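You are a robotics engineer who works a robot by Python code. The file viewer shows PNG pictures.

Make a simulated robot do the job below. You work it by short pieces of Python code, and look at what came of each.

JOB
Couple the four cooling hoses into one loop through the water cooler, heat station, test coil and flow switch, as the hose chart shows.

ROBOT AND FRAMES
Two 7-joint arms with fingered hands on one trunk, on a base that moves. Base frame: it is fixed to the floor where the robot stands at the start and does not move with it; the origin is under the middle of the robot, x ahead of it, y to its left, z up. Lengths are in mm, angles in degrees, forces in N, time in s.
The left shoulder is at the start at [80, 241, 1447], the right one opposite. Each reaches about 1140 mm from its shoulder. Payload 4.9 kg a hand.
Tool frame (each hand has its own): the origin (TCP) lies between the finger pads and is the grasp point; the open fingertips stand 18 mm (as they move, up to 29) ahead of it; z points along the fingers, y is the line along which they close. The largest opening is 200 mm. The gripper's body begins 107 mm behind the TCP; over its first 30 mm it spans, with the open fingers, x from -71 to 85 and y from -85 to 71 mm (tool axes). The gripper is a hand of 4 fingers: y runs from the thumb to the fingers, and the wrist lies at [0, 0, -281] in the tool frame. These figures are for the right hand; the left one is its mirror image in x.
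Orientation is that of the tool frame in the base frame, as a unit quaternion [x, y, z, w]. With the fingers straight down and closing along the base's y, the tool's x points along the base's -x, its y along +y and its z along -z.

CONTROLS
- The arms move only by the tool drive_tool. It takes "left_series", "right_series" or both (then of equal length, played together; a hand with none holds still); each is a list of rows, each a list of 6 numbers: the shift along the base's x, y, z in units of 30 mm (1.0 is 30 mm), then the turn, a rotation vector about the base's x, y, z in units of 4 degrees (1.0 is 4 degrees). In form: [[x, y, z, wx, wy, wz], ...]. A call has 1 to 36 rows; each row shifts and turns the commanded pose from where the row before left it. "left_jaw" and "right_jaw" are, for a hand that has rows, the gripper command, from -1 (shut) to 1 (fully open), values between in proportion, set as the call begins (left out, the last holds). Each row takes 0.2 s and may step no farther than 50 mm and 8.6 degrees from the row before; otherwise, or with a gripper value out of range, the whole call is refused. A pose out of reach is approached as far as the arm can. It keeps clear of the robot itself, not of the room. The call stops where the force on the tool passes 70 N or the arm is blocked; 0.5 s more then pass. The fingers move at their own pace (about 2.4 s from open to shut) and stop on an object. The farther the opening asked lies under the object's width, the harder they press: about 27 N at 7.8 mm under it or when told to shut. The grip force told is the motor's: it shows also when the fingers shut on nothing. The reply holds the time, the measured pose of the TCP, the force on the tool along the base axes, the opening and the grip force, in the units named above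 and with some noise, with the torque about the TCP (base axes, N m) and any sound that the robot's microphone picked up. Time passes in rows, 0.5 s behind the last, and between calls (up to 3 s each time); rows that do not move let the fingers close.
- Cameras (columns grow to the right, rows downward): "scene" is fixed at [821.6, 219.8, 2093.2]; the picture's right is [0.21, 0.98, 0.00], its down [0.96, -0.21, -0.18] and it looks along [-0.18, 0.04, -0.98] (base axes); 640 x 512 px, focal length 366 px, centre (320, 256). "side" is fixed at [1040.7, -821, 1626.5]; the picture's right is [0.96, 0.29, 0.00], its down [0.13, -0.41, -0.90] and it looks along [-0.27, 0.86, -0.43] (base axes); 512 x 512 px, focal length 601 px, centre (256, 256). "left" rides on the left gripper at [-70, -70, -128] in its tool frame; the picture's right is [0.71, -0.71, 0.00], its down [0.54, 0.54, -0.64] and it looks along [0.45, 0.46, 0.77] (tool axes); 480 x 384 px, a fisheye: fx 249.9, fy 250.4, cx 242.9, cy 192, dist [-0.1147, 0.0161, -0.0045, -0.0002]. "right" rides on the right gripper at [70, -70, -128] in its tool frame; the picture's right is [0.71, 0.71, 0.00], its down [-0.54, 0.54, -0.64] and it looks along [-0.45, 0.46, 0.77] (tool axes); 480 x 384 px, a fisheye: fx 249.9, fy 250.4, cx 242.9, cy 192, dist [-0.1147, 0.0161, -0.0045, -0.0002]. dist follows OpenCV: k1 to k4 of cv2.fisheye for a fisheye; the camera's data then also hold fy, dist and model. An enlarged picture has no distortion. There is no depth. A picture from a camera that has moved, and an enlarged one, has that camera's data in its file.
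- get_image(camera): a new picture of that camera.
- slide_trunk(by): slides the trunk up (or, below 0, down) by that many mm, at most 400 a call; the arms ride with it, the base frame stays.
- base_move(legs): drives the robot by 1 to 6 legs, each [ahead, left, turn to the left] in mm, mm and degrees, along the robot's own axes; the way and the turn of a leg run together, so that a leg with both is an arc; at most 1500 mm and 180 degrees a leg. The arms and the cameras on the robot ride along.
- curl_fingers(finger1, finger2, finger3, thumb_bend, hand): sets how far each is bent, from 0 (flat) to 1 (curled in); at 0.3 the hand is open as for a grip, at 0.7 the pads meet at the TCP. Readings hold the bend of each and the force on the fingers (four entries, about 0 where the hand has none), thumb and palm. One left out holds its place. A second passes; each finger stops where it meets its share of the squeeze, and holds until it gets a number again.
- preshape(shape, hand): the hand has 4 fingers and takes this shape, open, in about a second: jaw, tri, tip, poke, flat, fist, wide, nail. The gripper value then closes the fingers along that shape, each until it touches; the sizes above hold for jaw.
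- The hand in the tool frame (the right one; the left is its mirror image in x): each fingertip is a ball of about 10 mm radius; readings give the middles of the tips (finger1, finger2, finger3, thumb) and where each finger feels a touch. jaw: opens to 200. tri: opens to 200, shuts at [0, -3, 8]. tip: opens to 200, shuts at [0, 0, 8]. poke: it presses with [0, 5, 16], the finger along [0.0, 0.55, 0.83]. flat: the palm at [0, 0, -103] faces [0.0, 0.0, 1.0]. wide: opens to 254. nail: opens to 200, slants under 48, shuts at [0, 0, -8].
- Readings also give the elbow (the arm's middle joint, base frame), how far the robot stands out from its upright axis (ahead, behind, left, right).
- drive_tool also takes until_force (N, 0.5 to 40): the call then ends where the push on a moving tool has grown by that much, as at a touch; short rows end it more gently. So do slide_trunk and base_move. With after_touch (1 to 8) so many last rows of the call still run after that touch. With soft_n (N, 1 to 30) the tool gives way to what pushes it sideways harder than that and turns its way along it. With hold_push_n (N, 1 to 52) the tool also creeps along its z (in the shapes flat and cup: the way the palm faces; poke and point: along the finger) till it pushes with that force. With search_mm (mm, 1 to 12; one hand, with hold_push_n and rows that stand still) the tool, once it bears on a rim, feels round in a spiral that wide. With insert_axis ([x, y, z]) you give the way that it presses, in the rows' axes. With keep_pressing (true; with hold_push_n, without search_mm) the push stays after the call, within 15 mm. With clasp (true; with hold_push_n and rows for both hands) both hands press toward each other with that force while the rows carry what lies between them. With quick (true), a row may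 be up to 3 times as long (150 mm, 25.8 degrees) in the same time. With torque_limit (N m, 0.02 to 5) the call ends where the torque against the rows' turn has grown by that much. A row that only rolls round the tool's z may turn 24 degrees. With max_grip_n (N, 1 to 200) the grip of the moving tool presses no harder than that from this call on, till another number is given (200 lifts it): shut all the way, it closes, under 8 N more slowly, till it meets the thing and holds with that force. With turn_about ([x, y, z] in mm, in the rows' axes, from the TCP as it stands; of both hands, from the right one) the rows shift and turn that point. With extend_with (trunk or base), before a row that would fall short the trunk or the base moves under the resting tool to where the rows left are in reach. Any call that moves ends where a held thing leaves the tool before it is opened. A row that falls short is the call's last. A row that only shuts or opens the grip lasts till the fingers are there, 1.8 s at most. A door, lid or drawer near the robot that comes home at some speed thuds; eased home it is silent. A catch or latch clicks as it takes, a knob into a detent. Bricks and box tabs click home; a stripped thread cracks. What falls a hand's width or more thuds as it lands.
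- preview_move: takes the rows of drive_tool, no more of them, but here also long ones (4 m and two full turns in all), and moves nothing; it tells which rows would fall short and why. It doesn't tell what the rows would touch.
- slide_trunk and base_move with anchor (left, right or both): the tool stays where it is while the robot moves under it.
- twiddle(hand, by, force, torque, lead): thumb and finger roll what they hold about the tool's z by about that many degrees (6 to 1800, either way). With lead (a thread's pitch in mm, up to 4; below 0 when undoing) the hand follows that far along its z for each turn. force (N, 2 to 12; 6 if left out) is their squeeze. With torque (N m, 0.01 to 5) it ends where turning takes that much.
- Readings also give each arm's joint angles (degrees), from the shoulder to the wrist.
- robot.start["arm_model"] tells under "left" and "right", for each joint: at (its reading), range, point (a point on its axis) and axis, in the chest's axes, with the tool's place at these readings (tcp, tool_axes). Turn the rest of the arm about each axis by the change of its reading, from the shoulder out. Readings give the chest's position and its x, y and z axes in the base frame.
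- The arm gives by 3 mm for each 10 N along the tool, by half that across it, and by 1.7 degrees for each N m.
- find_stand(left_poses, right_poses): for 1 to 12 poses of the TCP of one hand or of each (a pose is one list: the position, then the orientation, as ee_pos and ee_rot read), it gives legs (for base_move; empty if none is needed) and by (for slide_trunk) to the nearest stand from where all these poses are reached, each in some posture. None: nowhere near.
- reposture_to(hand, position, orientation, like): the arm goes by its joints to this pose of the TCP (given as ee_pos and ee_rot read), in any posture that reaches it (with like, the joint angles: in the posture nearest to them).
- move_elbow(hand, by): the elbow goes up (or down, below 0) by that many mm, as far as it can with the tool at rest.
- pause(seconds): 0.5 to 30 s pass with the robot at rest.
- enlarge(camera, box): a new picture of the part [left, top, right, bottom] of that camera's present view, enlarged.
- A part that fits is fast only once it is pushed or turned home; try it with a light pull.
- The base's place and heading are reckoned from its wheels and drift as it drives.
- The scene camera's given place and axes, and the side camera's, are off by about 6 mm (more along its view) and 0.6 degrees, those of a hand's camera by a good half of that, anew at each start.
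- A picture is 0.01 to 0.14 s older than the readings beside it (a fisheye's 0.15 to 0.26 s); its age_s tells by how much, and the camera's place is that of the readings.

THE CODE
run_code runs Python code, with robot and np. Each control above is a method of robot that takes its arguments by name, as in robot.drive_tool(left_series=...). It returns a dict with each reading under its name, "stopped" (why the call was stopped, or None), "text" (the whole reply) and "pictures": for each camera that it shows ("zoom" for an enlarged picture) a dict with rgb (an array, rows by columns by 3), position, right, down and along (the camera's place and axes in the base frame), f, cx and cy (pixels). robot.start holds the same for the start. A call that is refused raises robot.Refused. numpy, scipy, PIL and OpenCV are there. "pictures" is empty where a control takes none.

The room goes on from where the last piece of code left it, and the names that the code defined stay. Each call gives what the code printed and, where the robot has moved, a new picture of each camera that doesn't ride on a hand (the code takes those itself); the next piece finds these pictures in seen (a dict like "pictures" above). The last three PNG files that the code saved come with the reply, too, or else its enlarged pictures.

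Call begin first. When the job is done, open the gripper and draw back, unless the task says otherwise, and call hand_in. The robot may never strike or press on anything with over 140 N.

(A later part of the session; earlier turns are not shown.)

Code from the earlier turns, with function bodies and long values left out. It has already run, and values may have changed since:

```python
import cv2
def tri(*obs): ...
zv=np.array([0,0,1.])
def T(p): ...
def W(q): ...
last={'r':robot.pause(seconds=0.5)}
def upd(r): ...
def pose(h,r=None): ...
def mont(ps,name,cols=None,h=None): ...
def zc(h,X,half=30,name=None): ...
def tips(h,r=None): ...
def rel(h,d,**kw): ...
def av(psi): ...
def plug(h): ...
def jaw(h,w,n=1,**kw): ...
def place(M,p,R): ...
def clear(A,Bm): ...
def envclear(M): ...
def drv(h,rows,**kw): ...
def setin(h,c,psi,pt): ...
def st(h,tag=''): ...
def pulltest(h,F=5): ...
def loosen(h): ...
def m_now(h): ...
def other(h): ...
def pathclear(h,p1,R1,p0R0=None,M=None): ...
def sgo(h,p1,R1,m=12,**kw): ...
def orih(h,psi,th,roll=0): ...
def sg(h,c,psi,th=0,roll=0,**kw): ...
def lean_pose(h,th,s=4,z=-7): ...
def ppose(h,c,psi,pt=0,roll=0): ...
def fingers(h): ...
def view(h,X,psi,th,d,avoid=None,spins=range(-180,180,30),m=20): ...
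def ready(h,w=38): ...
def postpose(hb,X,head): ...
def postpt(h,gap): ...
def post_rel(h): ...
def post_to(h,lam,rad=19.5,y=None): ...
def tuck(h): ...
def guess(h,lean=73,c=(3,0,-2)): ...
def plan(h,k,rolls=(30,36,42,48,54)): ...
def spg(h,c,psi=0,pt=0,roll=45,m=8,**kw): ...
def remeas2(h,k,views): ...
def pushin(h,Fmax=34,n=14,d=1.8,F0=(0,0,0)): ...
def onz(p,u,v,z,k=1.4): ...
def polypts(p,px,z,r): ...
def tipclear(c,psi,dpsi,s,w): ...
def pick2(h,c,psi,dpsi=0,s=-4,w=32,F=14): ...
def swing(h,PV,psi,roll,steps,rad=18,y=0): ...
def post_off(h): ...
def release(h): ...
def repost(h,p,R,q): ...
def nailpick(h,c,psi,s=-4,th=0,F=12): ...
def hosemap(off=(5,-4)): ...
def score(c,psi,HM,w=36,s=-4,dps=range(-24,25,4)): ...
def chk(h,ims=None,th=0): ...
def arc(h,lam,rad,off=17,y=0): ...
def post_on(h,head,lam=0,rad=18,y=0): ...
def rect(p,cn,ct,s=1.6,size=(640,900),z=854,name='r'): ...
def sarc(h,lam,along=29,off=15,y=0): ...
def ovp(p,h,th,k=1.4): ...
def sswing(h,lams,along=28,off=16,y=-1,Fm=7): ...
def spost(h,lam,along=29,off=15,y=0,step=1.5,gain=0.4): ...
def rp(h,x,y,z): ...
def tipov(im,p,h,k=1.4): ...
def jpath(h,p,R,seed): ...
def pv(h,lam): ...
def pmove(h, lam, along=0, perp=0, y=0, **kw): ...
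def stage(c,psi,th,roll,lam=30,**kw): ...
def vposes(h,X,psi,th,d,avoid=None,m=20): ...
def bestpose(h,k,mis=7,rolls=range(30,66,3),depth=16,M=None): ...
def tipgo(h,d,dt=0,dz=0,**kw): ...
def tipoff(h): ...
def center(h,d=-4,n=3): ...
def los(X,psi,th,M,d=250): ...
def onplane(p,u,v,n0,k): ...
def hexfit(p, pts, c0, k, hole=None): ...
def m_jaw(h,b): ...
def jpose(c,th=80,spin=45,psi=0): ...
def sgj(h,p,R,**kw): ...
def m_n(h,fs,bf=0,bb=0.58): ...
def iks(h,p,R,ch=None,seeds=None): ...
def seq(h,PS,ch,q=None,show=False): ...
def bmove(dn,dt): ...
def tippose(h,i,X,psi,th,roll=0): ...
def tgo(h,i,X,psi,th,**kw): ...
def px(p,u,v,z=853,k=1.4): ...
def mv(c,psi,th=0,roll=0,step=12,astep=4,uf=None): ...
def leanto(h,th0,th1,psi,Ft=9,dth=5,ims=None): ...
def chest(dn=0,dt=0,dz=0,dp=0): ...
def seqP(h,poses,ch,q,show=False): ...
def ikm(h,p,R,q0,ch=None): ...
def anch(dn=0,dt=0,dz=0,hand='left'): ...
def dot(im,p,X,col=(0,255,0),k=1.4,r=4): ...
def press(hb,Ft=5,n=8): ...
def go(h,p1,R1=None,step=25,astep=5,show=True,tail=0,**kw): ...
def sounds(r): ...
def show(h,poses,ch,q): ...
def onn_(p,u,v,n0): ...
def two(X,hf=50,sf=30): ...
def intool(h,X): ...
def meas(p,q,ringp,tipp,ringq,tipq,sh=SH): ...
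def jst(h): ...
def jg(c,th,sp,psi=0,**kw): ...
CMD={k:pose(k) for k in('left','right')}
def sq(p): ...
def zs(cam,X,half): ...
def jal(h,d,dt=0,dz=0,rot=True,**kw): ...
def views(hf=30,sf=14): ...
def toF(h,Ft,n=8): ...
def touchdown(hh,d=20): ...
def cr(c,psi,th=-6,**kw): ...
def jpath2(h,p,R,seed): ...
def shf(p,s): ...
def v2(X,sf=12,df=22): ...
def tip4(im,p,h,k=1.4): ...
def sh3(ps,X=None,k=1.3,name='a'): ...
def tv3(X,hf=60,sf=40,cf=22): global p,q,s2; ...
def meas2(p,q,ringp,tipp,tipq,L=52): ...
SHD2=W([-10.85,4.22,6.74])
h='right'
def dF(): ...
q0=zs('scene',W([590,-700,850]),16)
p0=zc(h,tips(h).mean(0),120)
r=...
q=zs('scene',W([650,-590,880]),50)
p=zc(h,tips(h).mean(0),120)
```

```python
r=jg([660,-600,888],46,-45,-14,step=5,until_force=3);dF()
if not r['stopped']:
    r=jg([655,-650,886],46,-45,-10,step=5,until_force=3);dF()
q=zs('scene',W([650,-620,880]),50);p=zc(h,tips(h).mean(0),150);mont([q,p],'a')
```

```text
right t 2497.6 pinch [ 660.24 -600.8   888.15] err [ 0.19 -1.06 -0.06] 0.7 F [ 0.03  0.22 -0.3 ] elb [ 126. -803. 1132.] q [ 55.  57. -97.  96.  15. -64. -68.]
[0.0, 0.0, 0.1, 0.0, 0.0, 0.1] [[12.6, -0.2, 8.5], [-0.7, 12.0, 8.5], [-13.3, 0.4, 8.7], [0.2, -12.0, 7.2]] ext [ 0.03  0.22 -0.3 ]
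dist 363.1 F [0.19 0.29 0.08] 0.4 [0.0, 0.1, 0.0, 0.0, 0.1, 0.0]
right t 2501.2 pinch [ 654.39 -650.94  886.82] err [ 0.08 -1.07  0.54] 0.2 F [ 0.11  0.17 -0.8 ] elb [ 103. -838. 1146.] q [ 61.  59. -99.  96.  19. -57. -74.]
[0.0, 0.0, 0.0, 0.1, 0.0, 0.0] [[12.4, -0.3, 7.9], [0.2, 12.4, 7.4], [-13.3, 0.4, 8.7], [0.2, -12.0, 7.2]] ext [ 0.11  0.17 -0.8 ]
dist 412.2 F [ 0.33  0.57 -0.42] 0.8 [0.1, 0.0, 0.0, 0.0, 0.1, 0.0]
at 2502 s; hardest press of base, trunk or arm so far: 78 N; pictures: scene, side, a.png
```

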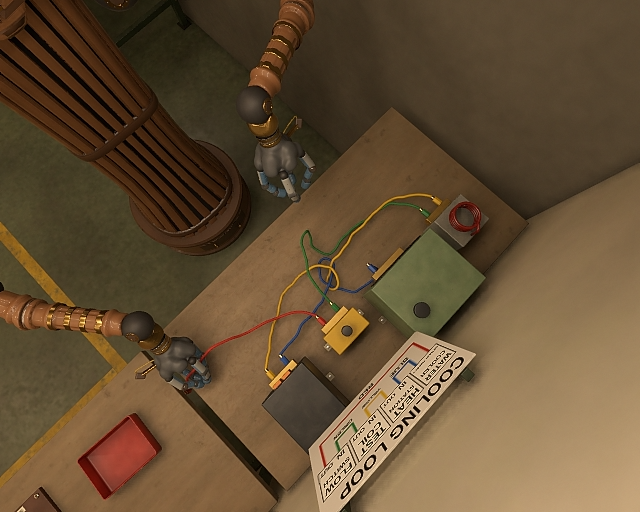

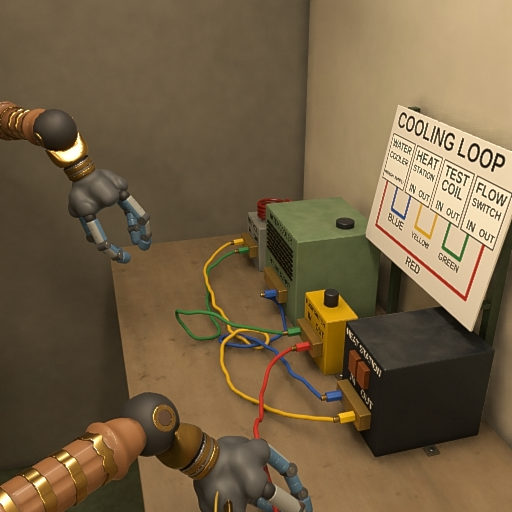

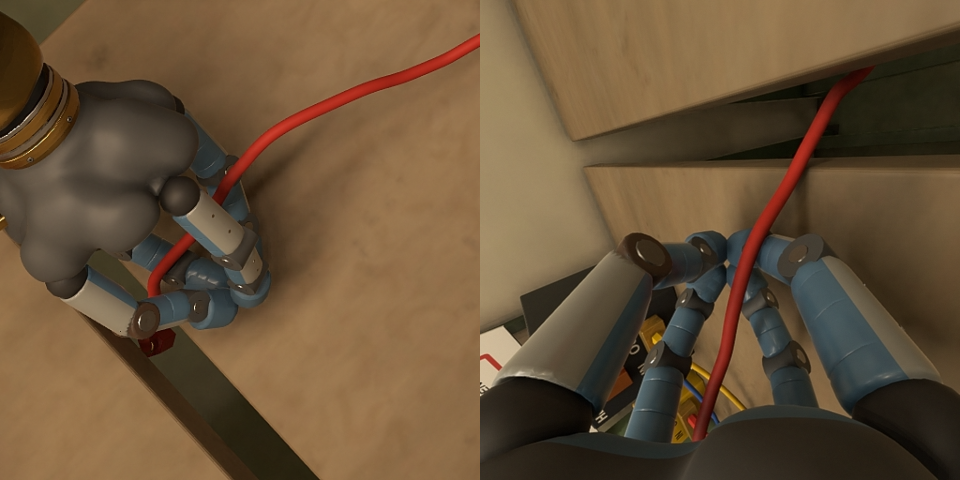

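```python
drv(h,[[0]*6]*3,right_jaw=-1,max_grip_n=10)
for c_,th_,sp,ps_1 in(([655,-645,960],50,-45,-10),([652,-630,1030],55,-45,-8),([650,-605,1100],58,-45,-5),([640,-555,1165],60,-45,0)):
    r=jg(c_,th_,sp,ps_1,step=6,astep=3,until_force=4);dF()
    if r['stopped']:break
q=zs('scene',W([650,-590,1000]),60);p=zc(h,tips(h).mean(0),150);s2=zs('side',W([660,-500,1020]),130);mont([q,p,s2],'a')
```

```text
right t 2512.7 pinch [ 660.03 -645.65  959.54] err [ 1.43 -0.22  2.46] 0.4 F [-0.21  1.33 -0.3 ] elb [ 100. -857. 1174.] q [ 62.  63. -97. 103.  19. -61. -72.]
[0.0, 0.0, 0.1, 0.1, 0.0, 0.1] [[10.0, 0.1, 13.5], [-0.3, 9.9, 13.6], [-10.2, -0.2, 13.1], [-0.2, -9.9, 11.7]] ext [-0.21  1.33 -0.3 ]
dist 408.6 F [-0.36  0.55 -1.05] 1.2 [0.0, 0.0, 0.1, 0.0, 0.0, 0.0]
right t 2517.0 pinch [ 656.79 -630.92 1028.48] err [ 0.89 -0.66  1.01] 0.5 F [ 0.02  0.94 -0.8 ] elb [  94. -870. 1190.] q [ 63.  65. -95. 110.  18. -63. -72.]
[0.0, 0.0, 0.1, 0.0, 0.0, 0.0] [[10.0, 0.1, 13.5], [-0.3, 9.9, 13.6], [-10.2, -0.2, 13.1], [-0.2, -9.9, 11.7]] ext [ 0.02  0.94 -0.8 ]
dist 410.5 F [ 0.11  0.55 -0.75] 0.9 [0.1, 0.0, 0.0, 0.1, 0.0, 0.0]
right t 2521.1 pinch [ 655.93 -606.98 1099.18] err [ 1.93 -1.89  1.56] 0.5 F [0.43 1.03 0.  ] elb [ 107. -872. 1217.] q [ 62.  68. -91. 114.  21. -65. -73.]
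[0.1, 0.0, 0.0, 0.0, 0.0, 0.1] [[10.0, 0.1, 13.5], [-0.3, 9.9, 13.6], [-10.2, -0.2, 13.1], [-0.2, -9.9, 11.7]] ext [0.43 1.03 0.  ]
dist 416.5 F [ 0.46  0.82 -1.29] 1.6 [0.1, 0.0, 0.0, 0.0, 0.0, 0.0]
right t 2525.5 pinch [ 646.46 -554.77 1165.81] err [ 2.36 -0.02  3.  ] 0.4 F [-0.03  0.5  -1.4 ] elb [ 126. -874. 1246.] q [ 60.  72. -87. 119.  25. -67. -74.]
[0.1, 0.0, 0.0, 0.0, 0.0, 0.0] [[10.0, 0.1, 13.5], [-0.3, 9.9, 13.6], [-10.2, -0.2, 13.1], [-0.2, -9.9, 11.7]] ext [-0.03  0.5  -1.4 ]
dist 414.7 F [ 0.12  0.5  -1.31] 1.4 [0.0, 0.0, 0.1, 0.1, 0.0, 0.0]
at 2527 s; hardest press of base, trunk or arm so far: 78 N; pictures: scene, side, a.png
```

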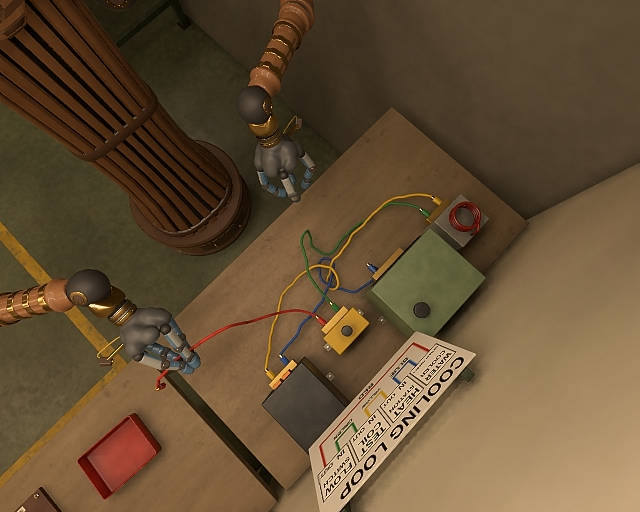

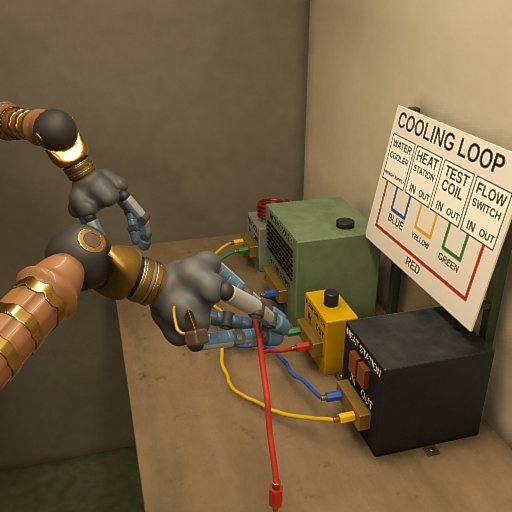

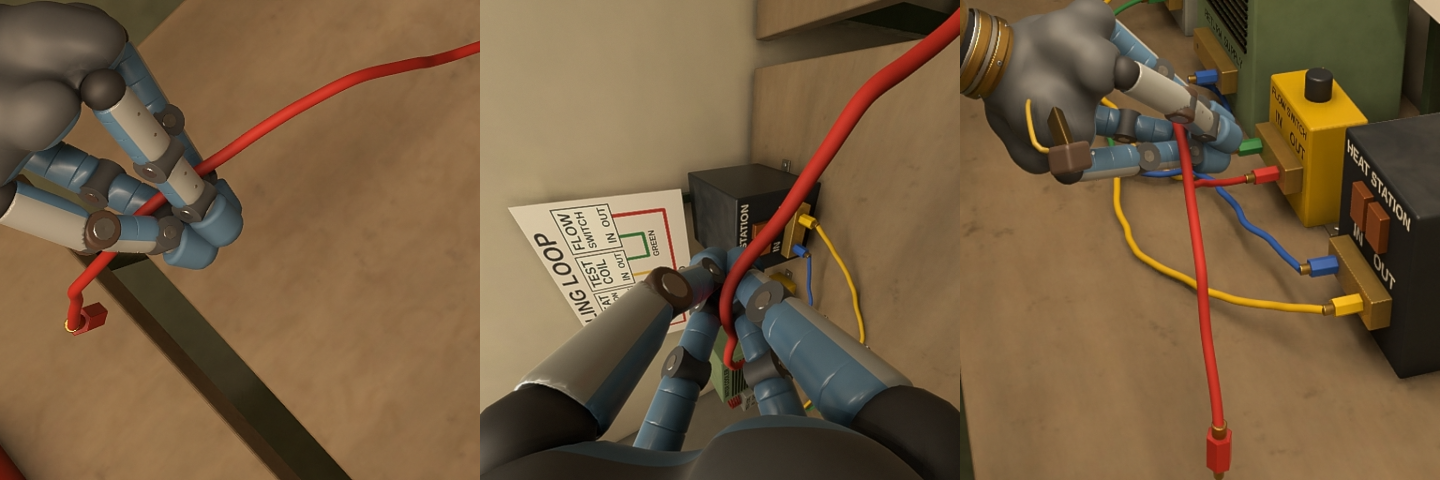

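```python
qr=np.array(last['r']['right_joint angles'])
PP=(([630,-470,1210],40,-20,5),([620,-400,1235],22,20,10),([615,-340,1245],12,65,10))
show('right',[jpose(W(c_),a1,a2,a3) for c_,a1,a2,a3 in PP],chest(),qr)
for c_,th_,sp,ps_1 in PP:
    r=jg(c_,th_,sp,ps_1,step=8,astep=3,until_force=5)
    if r['stopped']:break
dF();upd(robot.pause(seconds=2))
print(clear(place(m_now('left'),*pose('left')),place(m_now('right'),*pose('right'))))
q=zs('scene',W([540,-320,1080]),60);s2=zs('side',W([560,-320,1120]),130);mont([q,s2],'a')
```

```text
[ 625. -470. 1216.] [ 44.  77. -73. 110.  51. -86. -58.] 0.0 [ 221. -808. 1295.]
[ 617. -401. 1242.] [  29.   80.  -64.   94.   64. -101.  -27.] 0.0 [ 286. -717. 1324.]
[ 613. -340. 1253.] [  17.   81.  -58.   81.   65. -111.   17.] 0.0 [ 319. -631. 1335.]
right t 2533.3 pinch [ 633.51 -466.97 1207.23] err [0.4  2.62 0.67] 0.3 F [ 0.33  0.14 -0.6 ] elb [ 224. -804. 1290.] q [ 44.  77. -72. 111.  51. -87. -59.]
[0.0, 0.1, 0.0, 0.1, 0.0, 0.0] [[10.0, 0.1, 13.5], [-0.3, 9.9, 13.6], [-10.2, -0.2, 13.1], [-0.2, -9.9, 11.7]] ext [ 0.33  0.14 -0.6 ]
right t 2537.2 pinch [ 624.24 -399.86 1232.17] err [ 2.26 -0.12  1.38] 0.2 F [-0.03 -0.22 -2.1 ] elb [ 282. -718. 1321.] q [  30.   80.  -63.   95.   64. -102.  -27.]
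[0.0, 0.1, 0.0, 0.0, 0.0, 0.0] [[10.0, 0.1, 13.5], [-0.3, 9.9, 13.6], [-10.2, -0.2, 13.1], [-0.2, -9.9, 11.7]] ext [-0.03 -0.22 -2.1 ]
right t 2541.7 pinch [ 618.75 -340.03 1242.56] err [2.59 0.02 2.07] 0.3 F [ 0.88  0.62 -2.5 ] elb [ 311. -666. 1394.] q [  22.   90.  -71.   83.   78. -101.   21.]
[0.1, 0.1, 0.0, 0.0, 0.0, 0.0] [[10.0, 0.1, 13.5], [-0.3, 9.9, 13.6], [-10.2, -0.2, 13.1], [-0.2, -9.9, 11.7]] ext [ 0.88  0.62 -2.5 ]
dist 379.1 F [-0.14  0.09 -1.25] 1.3 [0.1, 0.0, 0.1, 0.1, 0.0, 0.0]
234.80100976415622
at 2545 s; hardest press of base, trunk or arm so far: 78 N; pictures: scene, side, a.png
```

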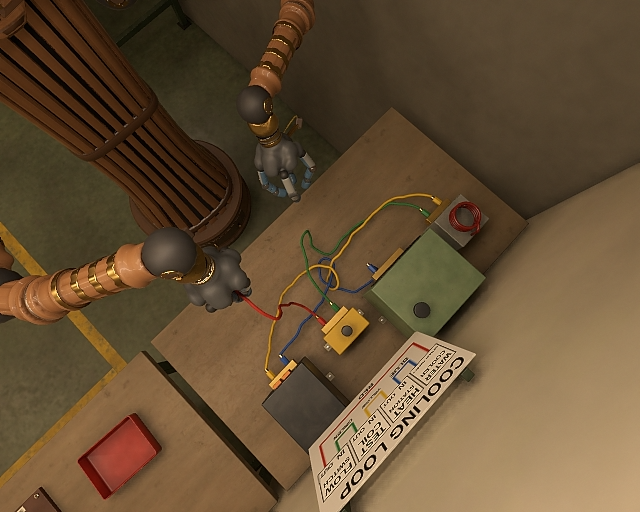

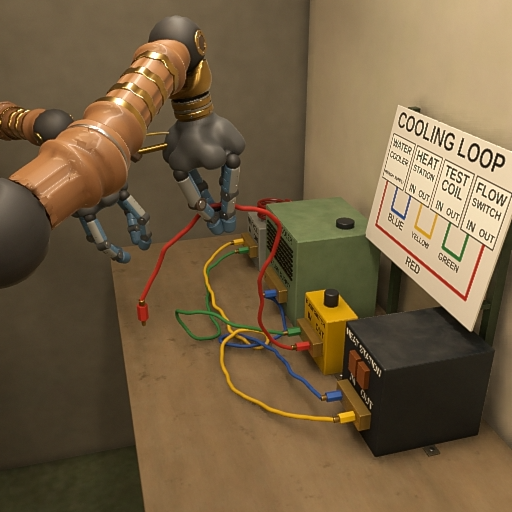

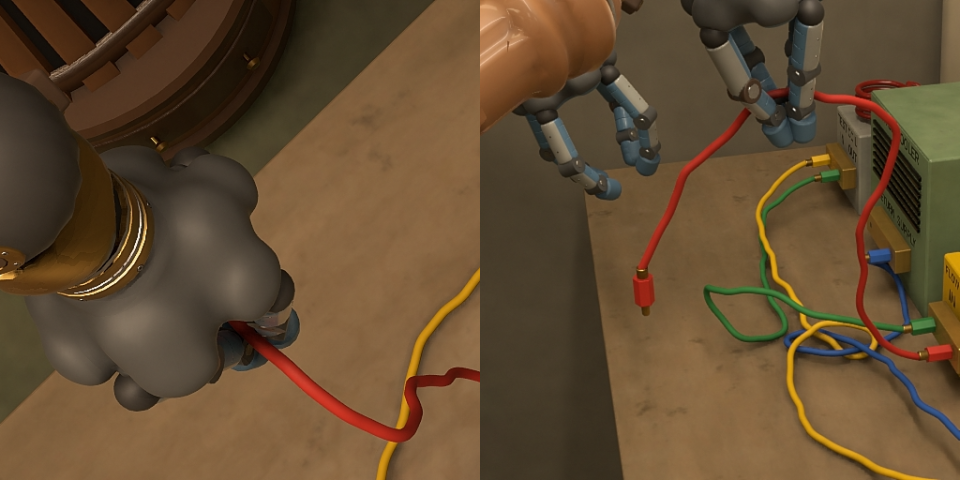

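```python
h='left'
O=place(m_now('right'),*pose('right'))
for th_ in (8,14,20):
    print(th_,[round(clear(place(m_jaw(h,0.58),*jpose(W([478,-305,1065]),th_,135,ps_1)),O)) for ps_1 in (0,-15,-30,-45)])
jaw(h,62,3,max_grip_n=200)
jg([420,-120,1090],22,150,-20,step=15)
print(pathclear(h,*jpose(W([390,-250,1090]),20,135,-20)))
jg([390,-250,1090],20,135,-20,step=12,tail=3)
X=W([478,-305,1060]);p=zc(h,X,90);s2=zs('side',X,45);sh3([p,shf(s2,SHD2)],X)
```

```text
8 [-9, -5, -3, -1]
14 [20, 24, 27, 29]
20 [49, 54, 57, 59]
left t 2548.1 pinch [ 418.04 -121.48 1093.41] err [-1.43 -1.14  3.78] 0.3 F [-0.27 -0.42  0.  ] elb [ 172.  290. 1246.] q [ 57.  72. -83. 134.  62. -94.  -8.]
[0.0, 0.1, 0.1, 0.0, 0.0, 0.1] [[-39.9, -0.5, 8.0], [-0.5, 41.2, 8.2], [40.1, -0.8, 7.8], [-0.9, -40.8, 8.2]] ext [-0.27 -0.42  0.  ]
(('table', 223.0), np.float64(141.0))
left t 2551.6 pinch [ 385.73 -251.83 1091.27] err [-3.83 -1.36  1.58] 0.6 F [-0.11 -0.17  0.2 ] elb [ 268.  179. 1252.] q [  37.   72.  -83.  132.   61. -100.   23.]
[0.1, 0.0, 0.1, 0.0, 0.1, 0.1] [[-39.9, -0.5, 8.0], [-0.5, 41.2, 8.2], [40.1, -0.8, 7.8], [-0.9, -40.8, 8.2]] ext [-0.03  0.21  0.16]
at 2552 s; hardest press of base, trunk or arm so far: 78 N; pictures: scene, side, a.png
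```

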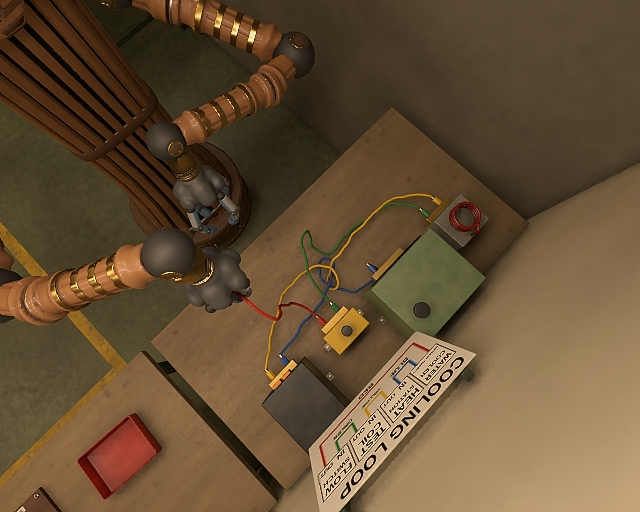

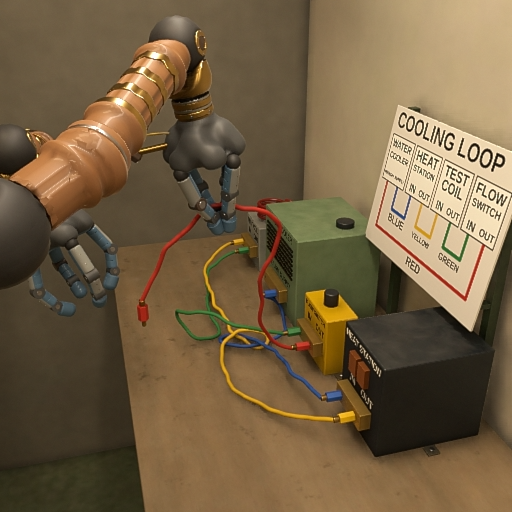

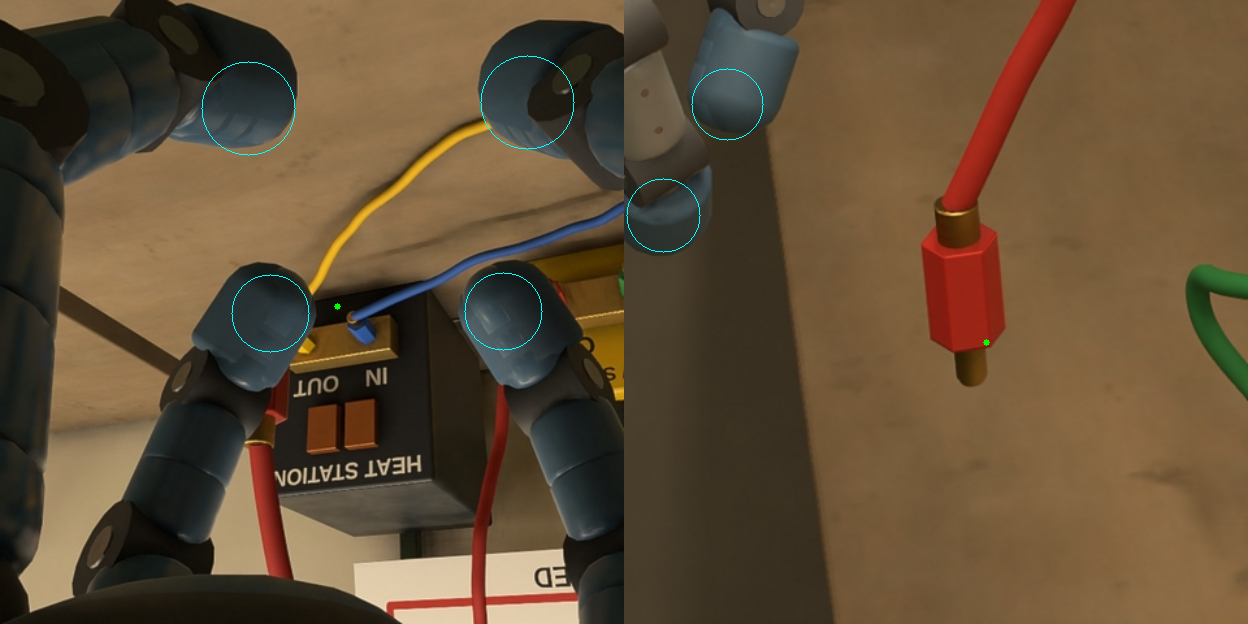

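```python
Rg,r1=tri((p,260/1.3,443/1.3),(shf(s2,SHD2),332/1.3,208/1.3));print(T(Rg),r1)
P1=Rg-24*zv;PSL=-12;a_=T(av(PSL))
O=place(m_now('right'),*pose('right'))
for th_ in (12,15,18,22):print(th_,round(clear(place(m_jaw(h,0.58),*jpose(P1+5*zv,th_,135,PSL)),O)))
jg(T(P1)-58*a_+[0,0,12],20,135,PSL,step=10,tail=3)
p=zc(h,P1,80);s2=zs('side',P1-20*av(PSL)+20*zv,45);sh3([p,shf(s2,SHD2)],P1)
```

```text
[ 471.1  -328.21 1112.25] [1.76 1.76]
12 14
15 28
18 42
22 61
left t 2553.9 pinch [ 412.27 -317.9  1103.76] err [-1.7  -1.23  3.84] 0.5 F [-0.3  -0.28 -0.1 ] elb [ 313.  110. 1294.] q [  26.   78.  -83.  122.   63. -100.   35.]
[0.0, 0.0, 0.0, 0.1, 0.0, 0.1] [[-39.9, -0.5, 8.0], [-0.5, 41.2, 8.2], [40.1, -0.8, 7.8], [-0.9, -40.8, 8.2]] ext [ 0.06 -0.41  0.31]
at 2554 s; hardest press of base, trunk or arm so far: 78 N; pictures: scene, side, a.png
```

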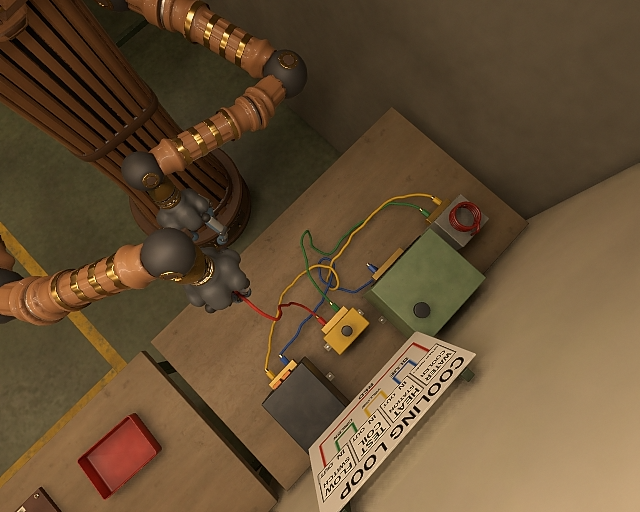

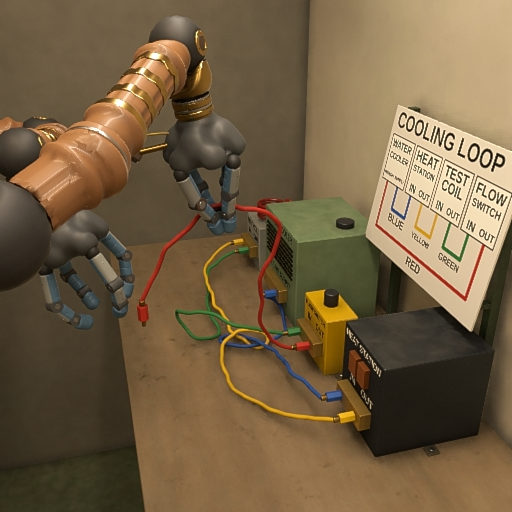

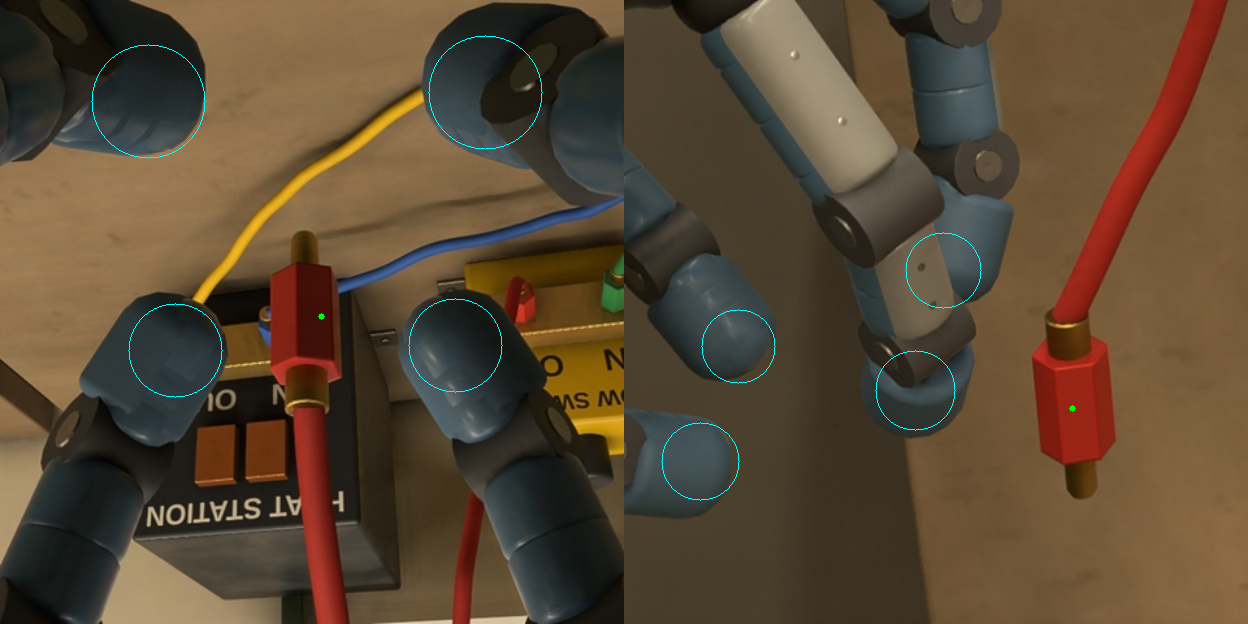

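```python
P1,r1=tri((p,305/1.3,316/1.3),(shf(s2,SHD2),450/1.3,401/1.3));print(T(P1),r1)
jg(T(P1)+[1,1,4],16,135,PSL,step=5,astep=2,tail=3,until_force=5)
jaw(h,30,7,max_grip_n=5);jst(h);print(T(tips(h).mean(0))-T(P1))
X=tips(h).mean(0);p=zc(h,X,50);s2=zs('side',X,25);mont([cv2.resize(p['rgb'],(672,672)),tip4(cv2.resize(s2['rgb'],(672,672)),shf(s2,SHD2),h)],'a')
```

```text
[ 470.54 -331.42 1090.04] [2.11 2.11]
left t 2557.2 pinch [ 469.3  -332.38 1097.12] err [-1.85 -1.44  3.37] 0.7 F [-0.52 -0.98  0.3 ] elb [ 322.   84. 1300.] q [ 23.  79. -81. 110.  66. -98.  27.]
[0.1, 0.0, 0.0, 0.0, 0.0, 0.0] [[-39.9, -0.5, 8.0], [-0.5, 41.2, 8.2], [40.1, -0.8, 7.8], [-0.9, -40.8, 8.2]] ext [ 0.12 -0.13 -0.28]
[0.0, 0.0, 0.0, 0.1, 0.1, 0.1] [[-25.4, 0.3, 7.9], [0.3, 24.8, 7.9], [25.4, 0.0, 8.4], [-0.2, -24.2, 7.7]] ext [-0.06  0.04 -0.18]
[-0.69 -0.58  7.45]
at 2561 s; hardest press of base, trunk or arm so far: 78 N; pictures: scene, side, a.png
```

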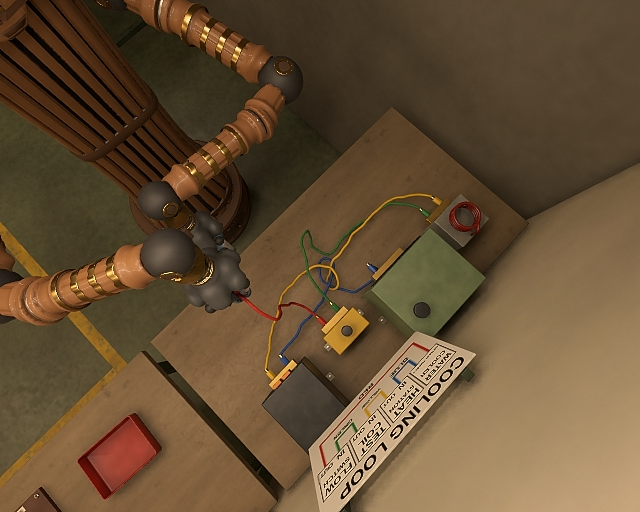

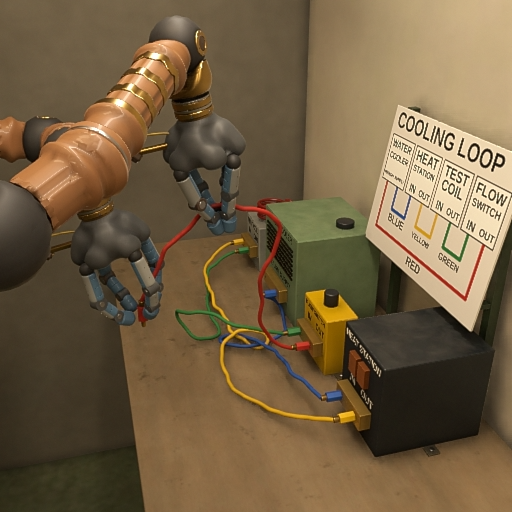

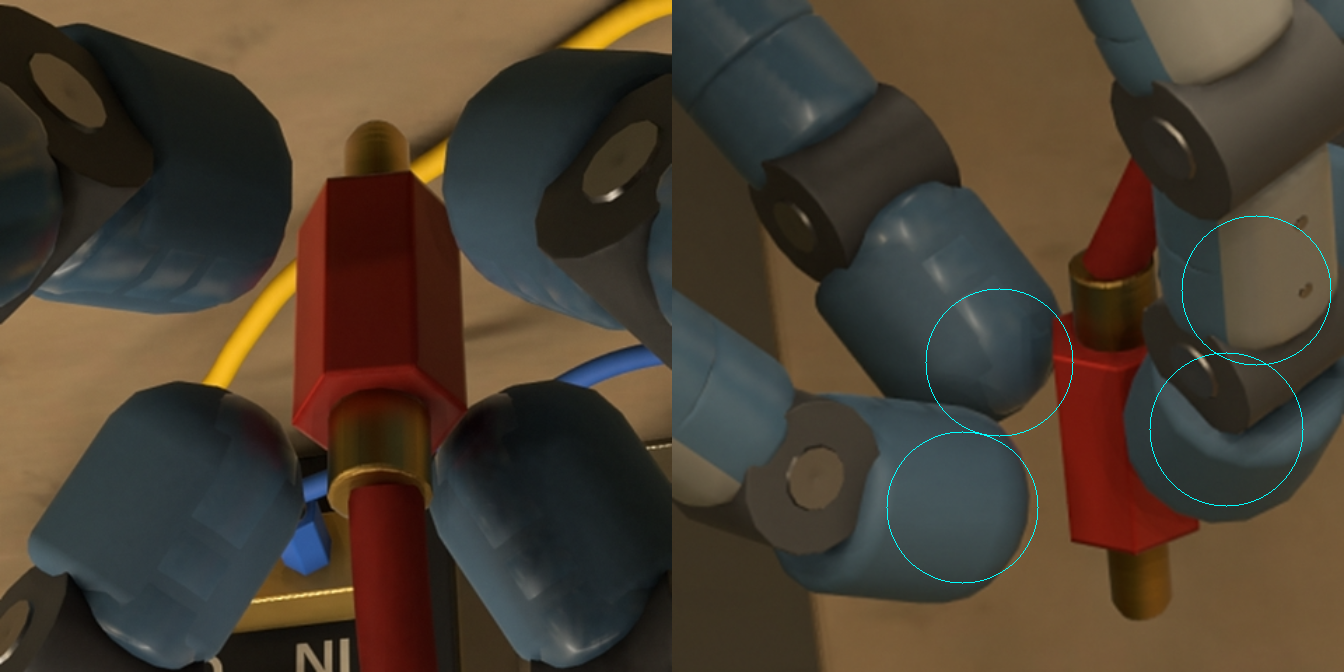

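```python
rel(h,[1,1,-1],step=1,tail=1,show=False)
drv(h,[[0]*6]*13,left_jaw=-1,max_grip_n=5);jst(h)
drv(h,[[0]*6]*5,left_jaw=-1,max_grip_n=200);jst(h);print(last['r']['left_gripper_width'])
X=tips(h).mean(0);p=zc(h,X,50);s2=zs('side',X,25);mont([cv2.resize(p['rgb'],(672,672)),tip4(cv2.resize(s2['rgb'],(672,672)),shf(s2,SHD2),h)],'a')
```

```text
[2.7, 4.6, 3.1, 0.1, 4.4, 0.1] [[-17.2, 0.4, 8.2], [-0.2, 18.2, 7.0], [18.9, -0.6, 8.3], [0.2, -15.5, 8.4]] ext [0.22 0.1  0.16]
[15.0, 17.6, 15.2, 0.0, 17.1, 0.0] [[-16.1, 1.1, 6.9], [0.0, 16.7, 8.0], [16.1, 0.1, 6.0], [0.3, -14.0, 7.9]] ext [-0.18 -0.04 -0.07]
13.6
at 2566 s; hardest press of base, trunk or arm so far: 78 N; pictures: scene, side, a.png
```

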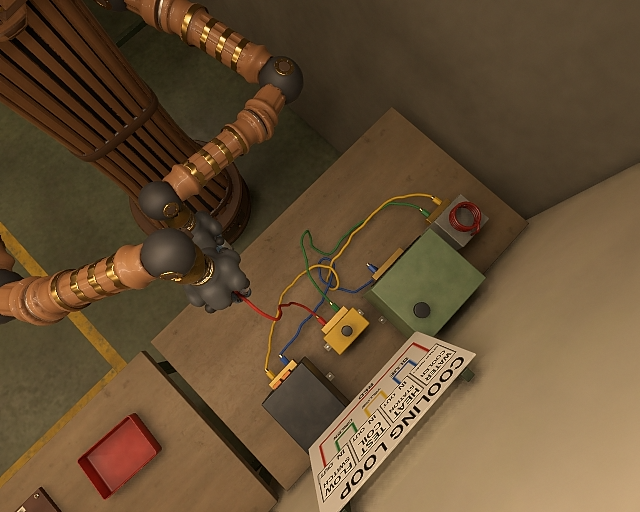

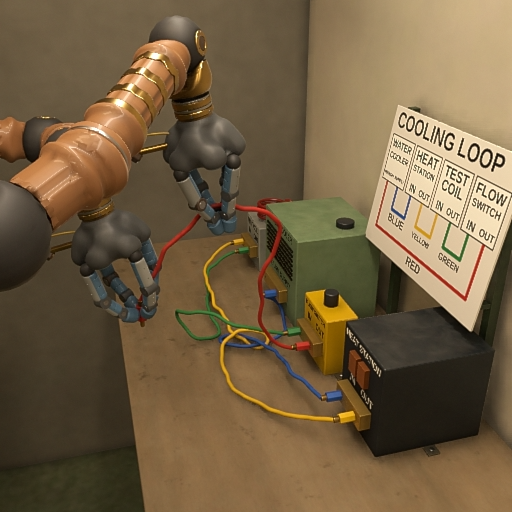

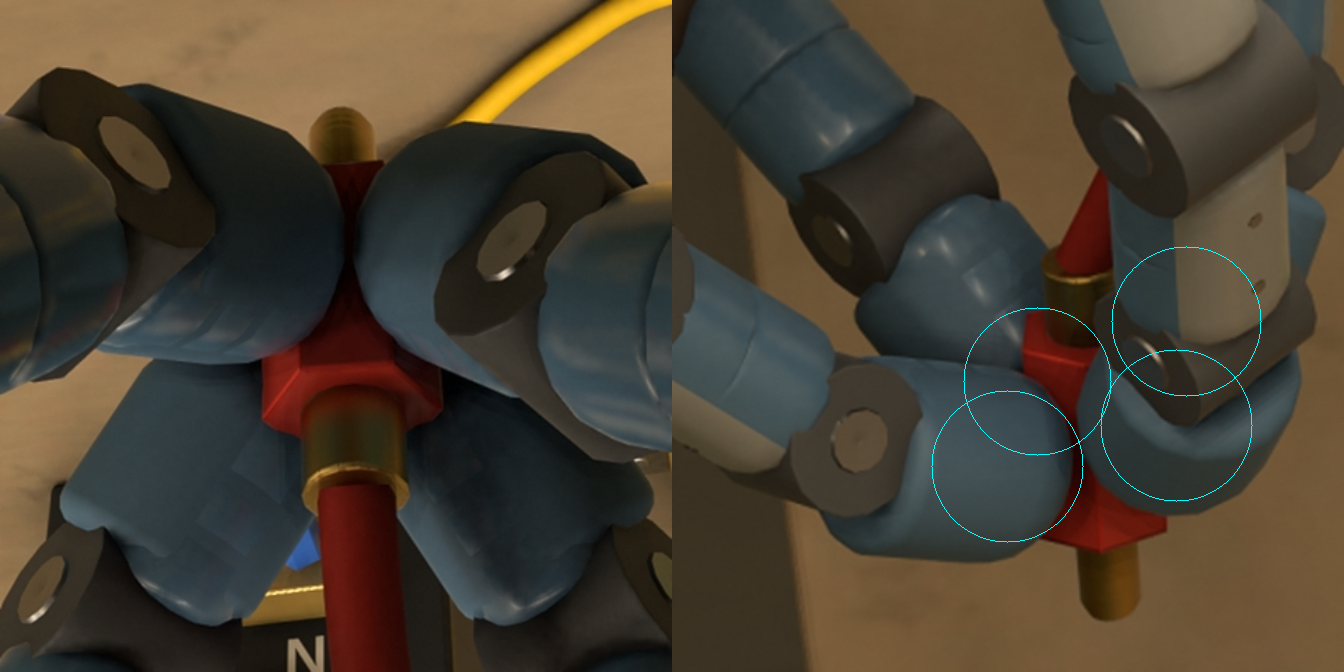

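```python
c,a=meas2(p,shf(s2,SHD2),(356,492),(342,114),(439,612))
aa=T(a);setin(h,c,np.degrees(np.arctan2(aa[1],aa[0])),np.degrees(np.arcsin(aa[2])));CUR='RET'
d=W([-60,0,-140]);rows=[list(map(float,np.r_[d/14/30,0,0,0]))]*14
r=upd(robot.drive_tool(left_series=rows,right_series=rows));sounds(r)
for k in('left','right'):CMD[k]=pose(k)
h='left';jg([400,-260,965],14,175,PSL,step=8)
h='right';jaw(h,60,7);jst(h)
s2=zs('side',W([560,-320,1020]),130)
r=rel(h,[20,-10,90],step=8,until_force=4)
s3=zs('side',W([560,-320,1020]),130);mont([s2,s3],'a')
```

```text
res [1.4 1.4] centre in tool [-4.33 -2.22 11.  ] axis [-0.16 -0.14  0.98] angle 12.4 world [ 466.14 -331.68 1091.84] [ 0.06 -0.02 -1.  ]
in hand [-4.33 -2.22 11.  ] [-0.16 -0.14  0.98] lean 80.7
left t 2572.8 pinch [ 400.99 -263.29  966.15] err [ 1.23 -1.29  0.84] 0.4 F [ 1.32 -1.09  1.7 ] elb [ 286.  166. 1282.] q [  34.   78. -101.  121.   60.  -84.   -6.]
[19.1, 23.5, 20.9, 0.1, 21.1, 0.0] [[-16.1, 1.1, 6.9], [0.0, 16.7, 8.0], [16.1, 0.1, 6.0], [0.2, -12.7, 7.5]] ext [ 1.32 -1.09  1.7 ]
[0.1, 0.1, 0.0, 0.0, 0.1, 0.0] [[38.8, 0.1, 7.7], [-0.1, 39.3, 9.7], [-40.1, 0.5, 8.3], [-0.1, -40.1, 7.7]] ext [-0.34 -0.05 -0.53]
right t 2579.3 pinch [ 577.02 -351.06 1196.53] err [-0.82 -0.67  0.2 ] 0.2 F [-0.24 -0.56  0.  ] elb [ 297. -698. 1359.] q [  27.   86.  -72.   93.   76. -100.   26.]
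at 2579 s; hardest press of base, trunk or arm so far: 78 N; pictures: scene, side, a.png
```

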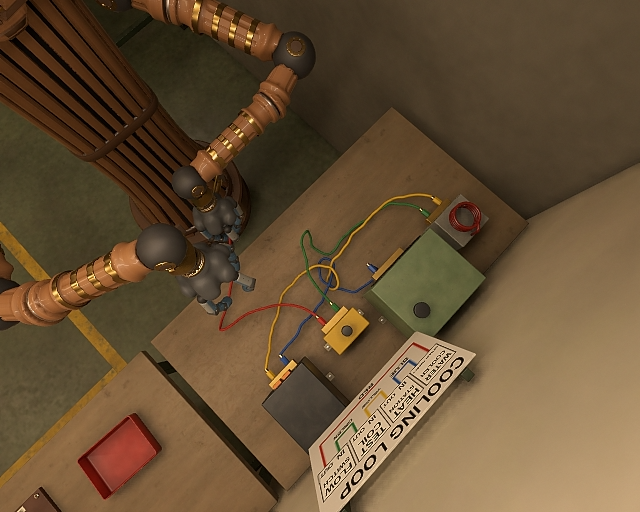

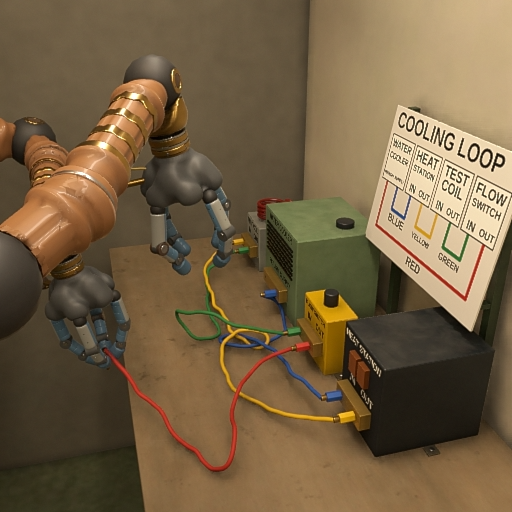

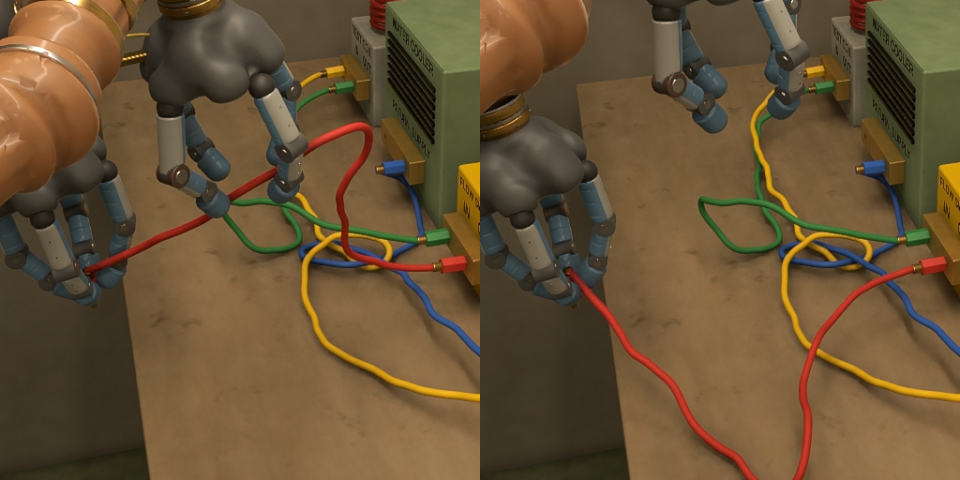

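```python
h='right'
jg([520,-480,1200],15,20,10,step=20);jg([380,-650,1150],15,-10,10,step=25)
h='left';ql=np.array(last['r']['left_joint angles'])
PL=(([430,-200,1010],14,225,0),([500,-110,1030],28,270,0),([600,0,1030],52,315,0),([720,70,960],77,315,0),([795,70,907],77,315,0))
for dn,dt in((0,0),(50,-10)):
    print(dn,dt);show('left',[jpose(W(c_),a1,a2,a3) for c_,a1,a2,a3 in PL],chest(dn,dt),ql)
X=tips(h).mean(0);p=zc(h,X,90);mont([p],'a')
```

```text
right t 2581.8 pinch [ 519.97 -478.83 1197.98] err [-0.22  1.53 -1.33] 0.2 F [-0.36 -0.   -0.4 ] elb [ 216. -820. 1359.] q [ 46.  85. -73. 110.  79. -97. -20.]
[0.1, 0.1, 0.1, 0.0, 0.0, 0.0] [[38.8, 0.1, 7.7], [-0.1, 39.3, 9.7], [-40.5, -0.4, 8.3], [-0.1, -40.1, 7.7]] ext [-0.36 -0.   -0.4 ]
right t 2584.5 pinch [ 380.55 -650.05 1150.04] err [0.16 0.24 0.67] 0.4 F [0.93 0.7  0.4 ] elb [  25. -944. 1313.] q [ 76.  80. -77. 130.  80. -95. -61.]
[0.0, 0.0, 0.1, 0.0, 0.0, 0.0] [[38.8, 0.1, 7.7], [-0.1, 39.3, 9.7], [-40.5, -0.4, 8.3], [-0.1, -40.1, 7.7]] ext [0.93 0.7  0.4 ]
0 0
[ 428. -200. 1018.] [  39.   88. -102.  121.   68.  -80.  -49.] 0.0 [ 275.  200. 1362.]
[ 496. -110. 1037.] [  47.  100. -111.  123.   56.  -63.  -90.] 0.0 [ 235.  247. 1451.]
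[ 594.    0. 1035.] [  51.  104. -127.  119.   16.  -50. -112.] 0.0 [ 205.  274. 1470.]
[712.  70. 962.] [  52.   82. -131.   92.  -30.  -50.  -93.] 0.0 [ 202.  276. 1296.]
[787.  70. 909.] [  43.   75. -129.   70.  -35.  -42.  -86.] 0.0 [ 237.  216. 1245.]
50 -10
[ 428. -200. 1018.] [  41.   89. -103.  129.   66.  -80.  -43.] 0.0 [ 315.  205. 1367.]
[ 496. -110. 1037.] [  49.  103. -113.  131.   53.  -63.  -84.] 0.0 [ 270.  250. 1469.]
[ 594.    0. 1035.] [  54.  107. -130.  126.   11.  -53. -107.] 0.0 [ 239.  274. 1489.]
[712.  70. 962.] [  54.   85. -136.   99.  -32.  -56.  -90.] 0.0 [ 239.  283. 1320.]
[787.  70. 909.] [  46.   79. -134.   80.  -34.  -48.  -84.] 0.0 [ 274.  233. 1269.]
at 2585 s; hardest press of base, trunk or arm so far: 78 N; pictures: scene, side, a.png
```

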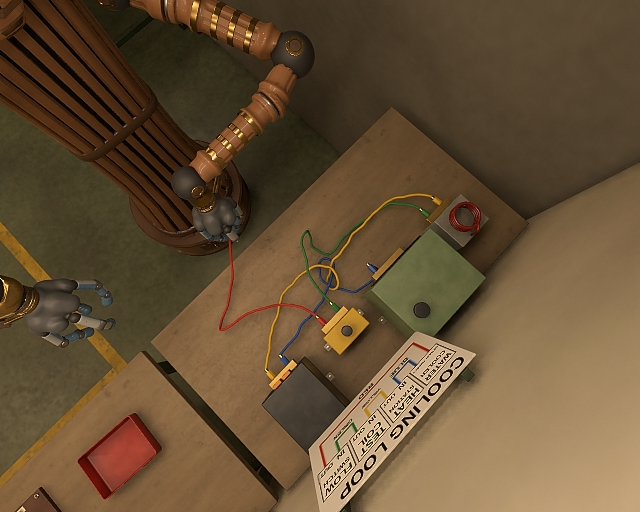

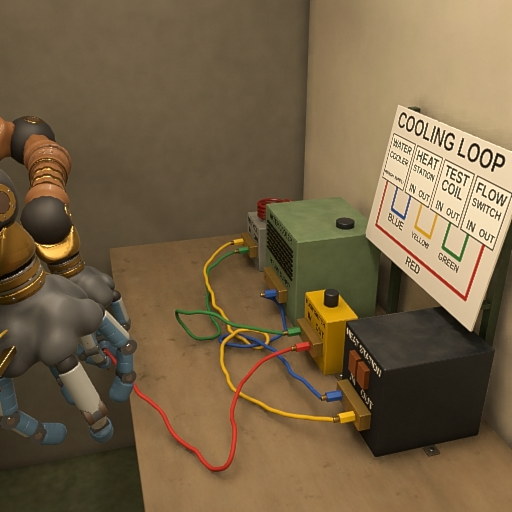

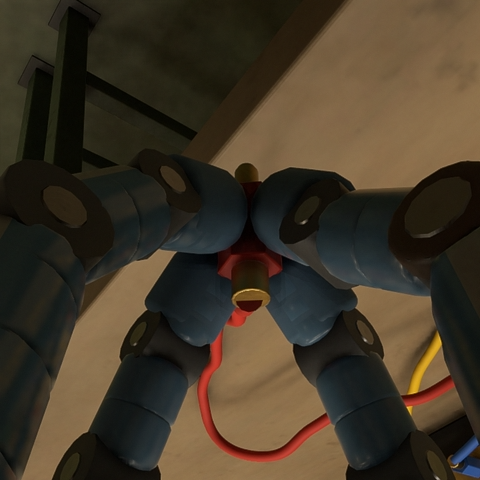

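```python
for c_,th_,sp,ps_1 in(([430,-190,1030],14,225,0),([480,-70,1060],28,270,0),([580,50,1070],52,315,0),([690,75,1010],72,315,0)):
    r=jg(c_,th_,sp,ps_1,step=12,until_force=7)
    if r['stopped']:break
X=plug(h)[0];p=zc(h,X,90);s2=zs('side',W([650,-100,950]),130);q=zs('scene',W([640,-80,920]),70);mont([p,s2,q],'a')
```

```text
left t 2589.7 pinch [ 429.13 -190.54 1029.17] err [ 0.45  0.31 -0.86] 0.5 F [-0.8  -0.31  0.2 ] elb [ 270.  212. 1376.] q [  40.   90. -100.  122.   70.  -81.  -49.]
[17.3, 17.6, 15.6, 0.1, 18.0, 0.0] [[-16.1, 1.1, 6.9], [-0.6, 16.7, 6.9], [15.5, 0.1, 7.7], [0.1, -13.7, 8.4]] ext [-0.8  -0.31  0.2 ]
left t 2595.4 pinch [ 477.59  -66.98 1058.53] err [-0.88  2.75 -1.06] 0.4 F [-0.36 -0.36  0.3 ] elb [ 188.  293. 1459.] q [  55.  101. -106.  129.   59.  -65.  -95.]
[17.1, 17.7, 15.3, 0.1, 17.7, 0.0] [[-16.1, 1.1, 6.9], [-0.6, 16.7, 6.9], [15.2, -1.1, 7.0], [0.1, -13.7, 8.4]] ext [-0.36 -0.36  0.3 ]
left t 2602.0 pinch [ 581.4    53.99 1069.58] err [2.24 2.73 0.07] 0.4 F [ 0.2  -0.25  0.8 ] elb [ 143.  326. 1479.] q [  62.  105. -120.  124.   20.  -48. -122.]
[16.9, 17.7, 14.5, 0.0, 17.7, 0.0] [[-16.1, 1.1, 6.9], [-0.6, 16.7, 6.9], [15.2, -1.1, 7.0], [0.1, -13.7, 8.4]] ext [ 0.2  -0.25  0.8 ]
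left t 2608.3 pinch [ 691.05   76.2  1009.08] err [ 1.67 -0.08 -0.17] 0.4 F [ 0.92 -0.24 -0.1 ] elb [ 146.  326. 1293.] q [  62.   81. -120.  103.  -17.  -47. -116.]
[17.1, 18.2, 16.4, 0.0, 17.9, 0.0] [[-16.1, 1.1, 6.9], [-0.6, 16.7, 6.9], [15.2, -1.1, 7.0], [0.1, -13.7, 8.4]] ext [ 0.92 -0.24 -0.1 ]
at 2608 s; hardest press of base, trunk or arm so far: 78 N; pictures: scene, side, a.png
```

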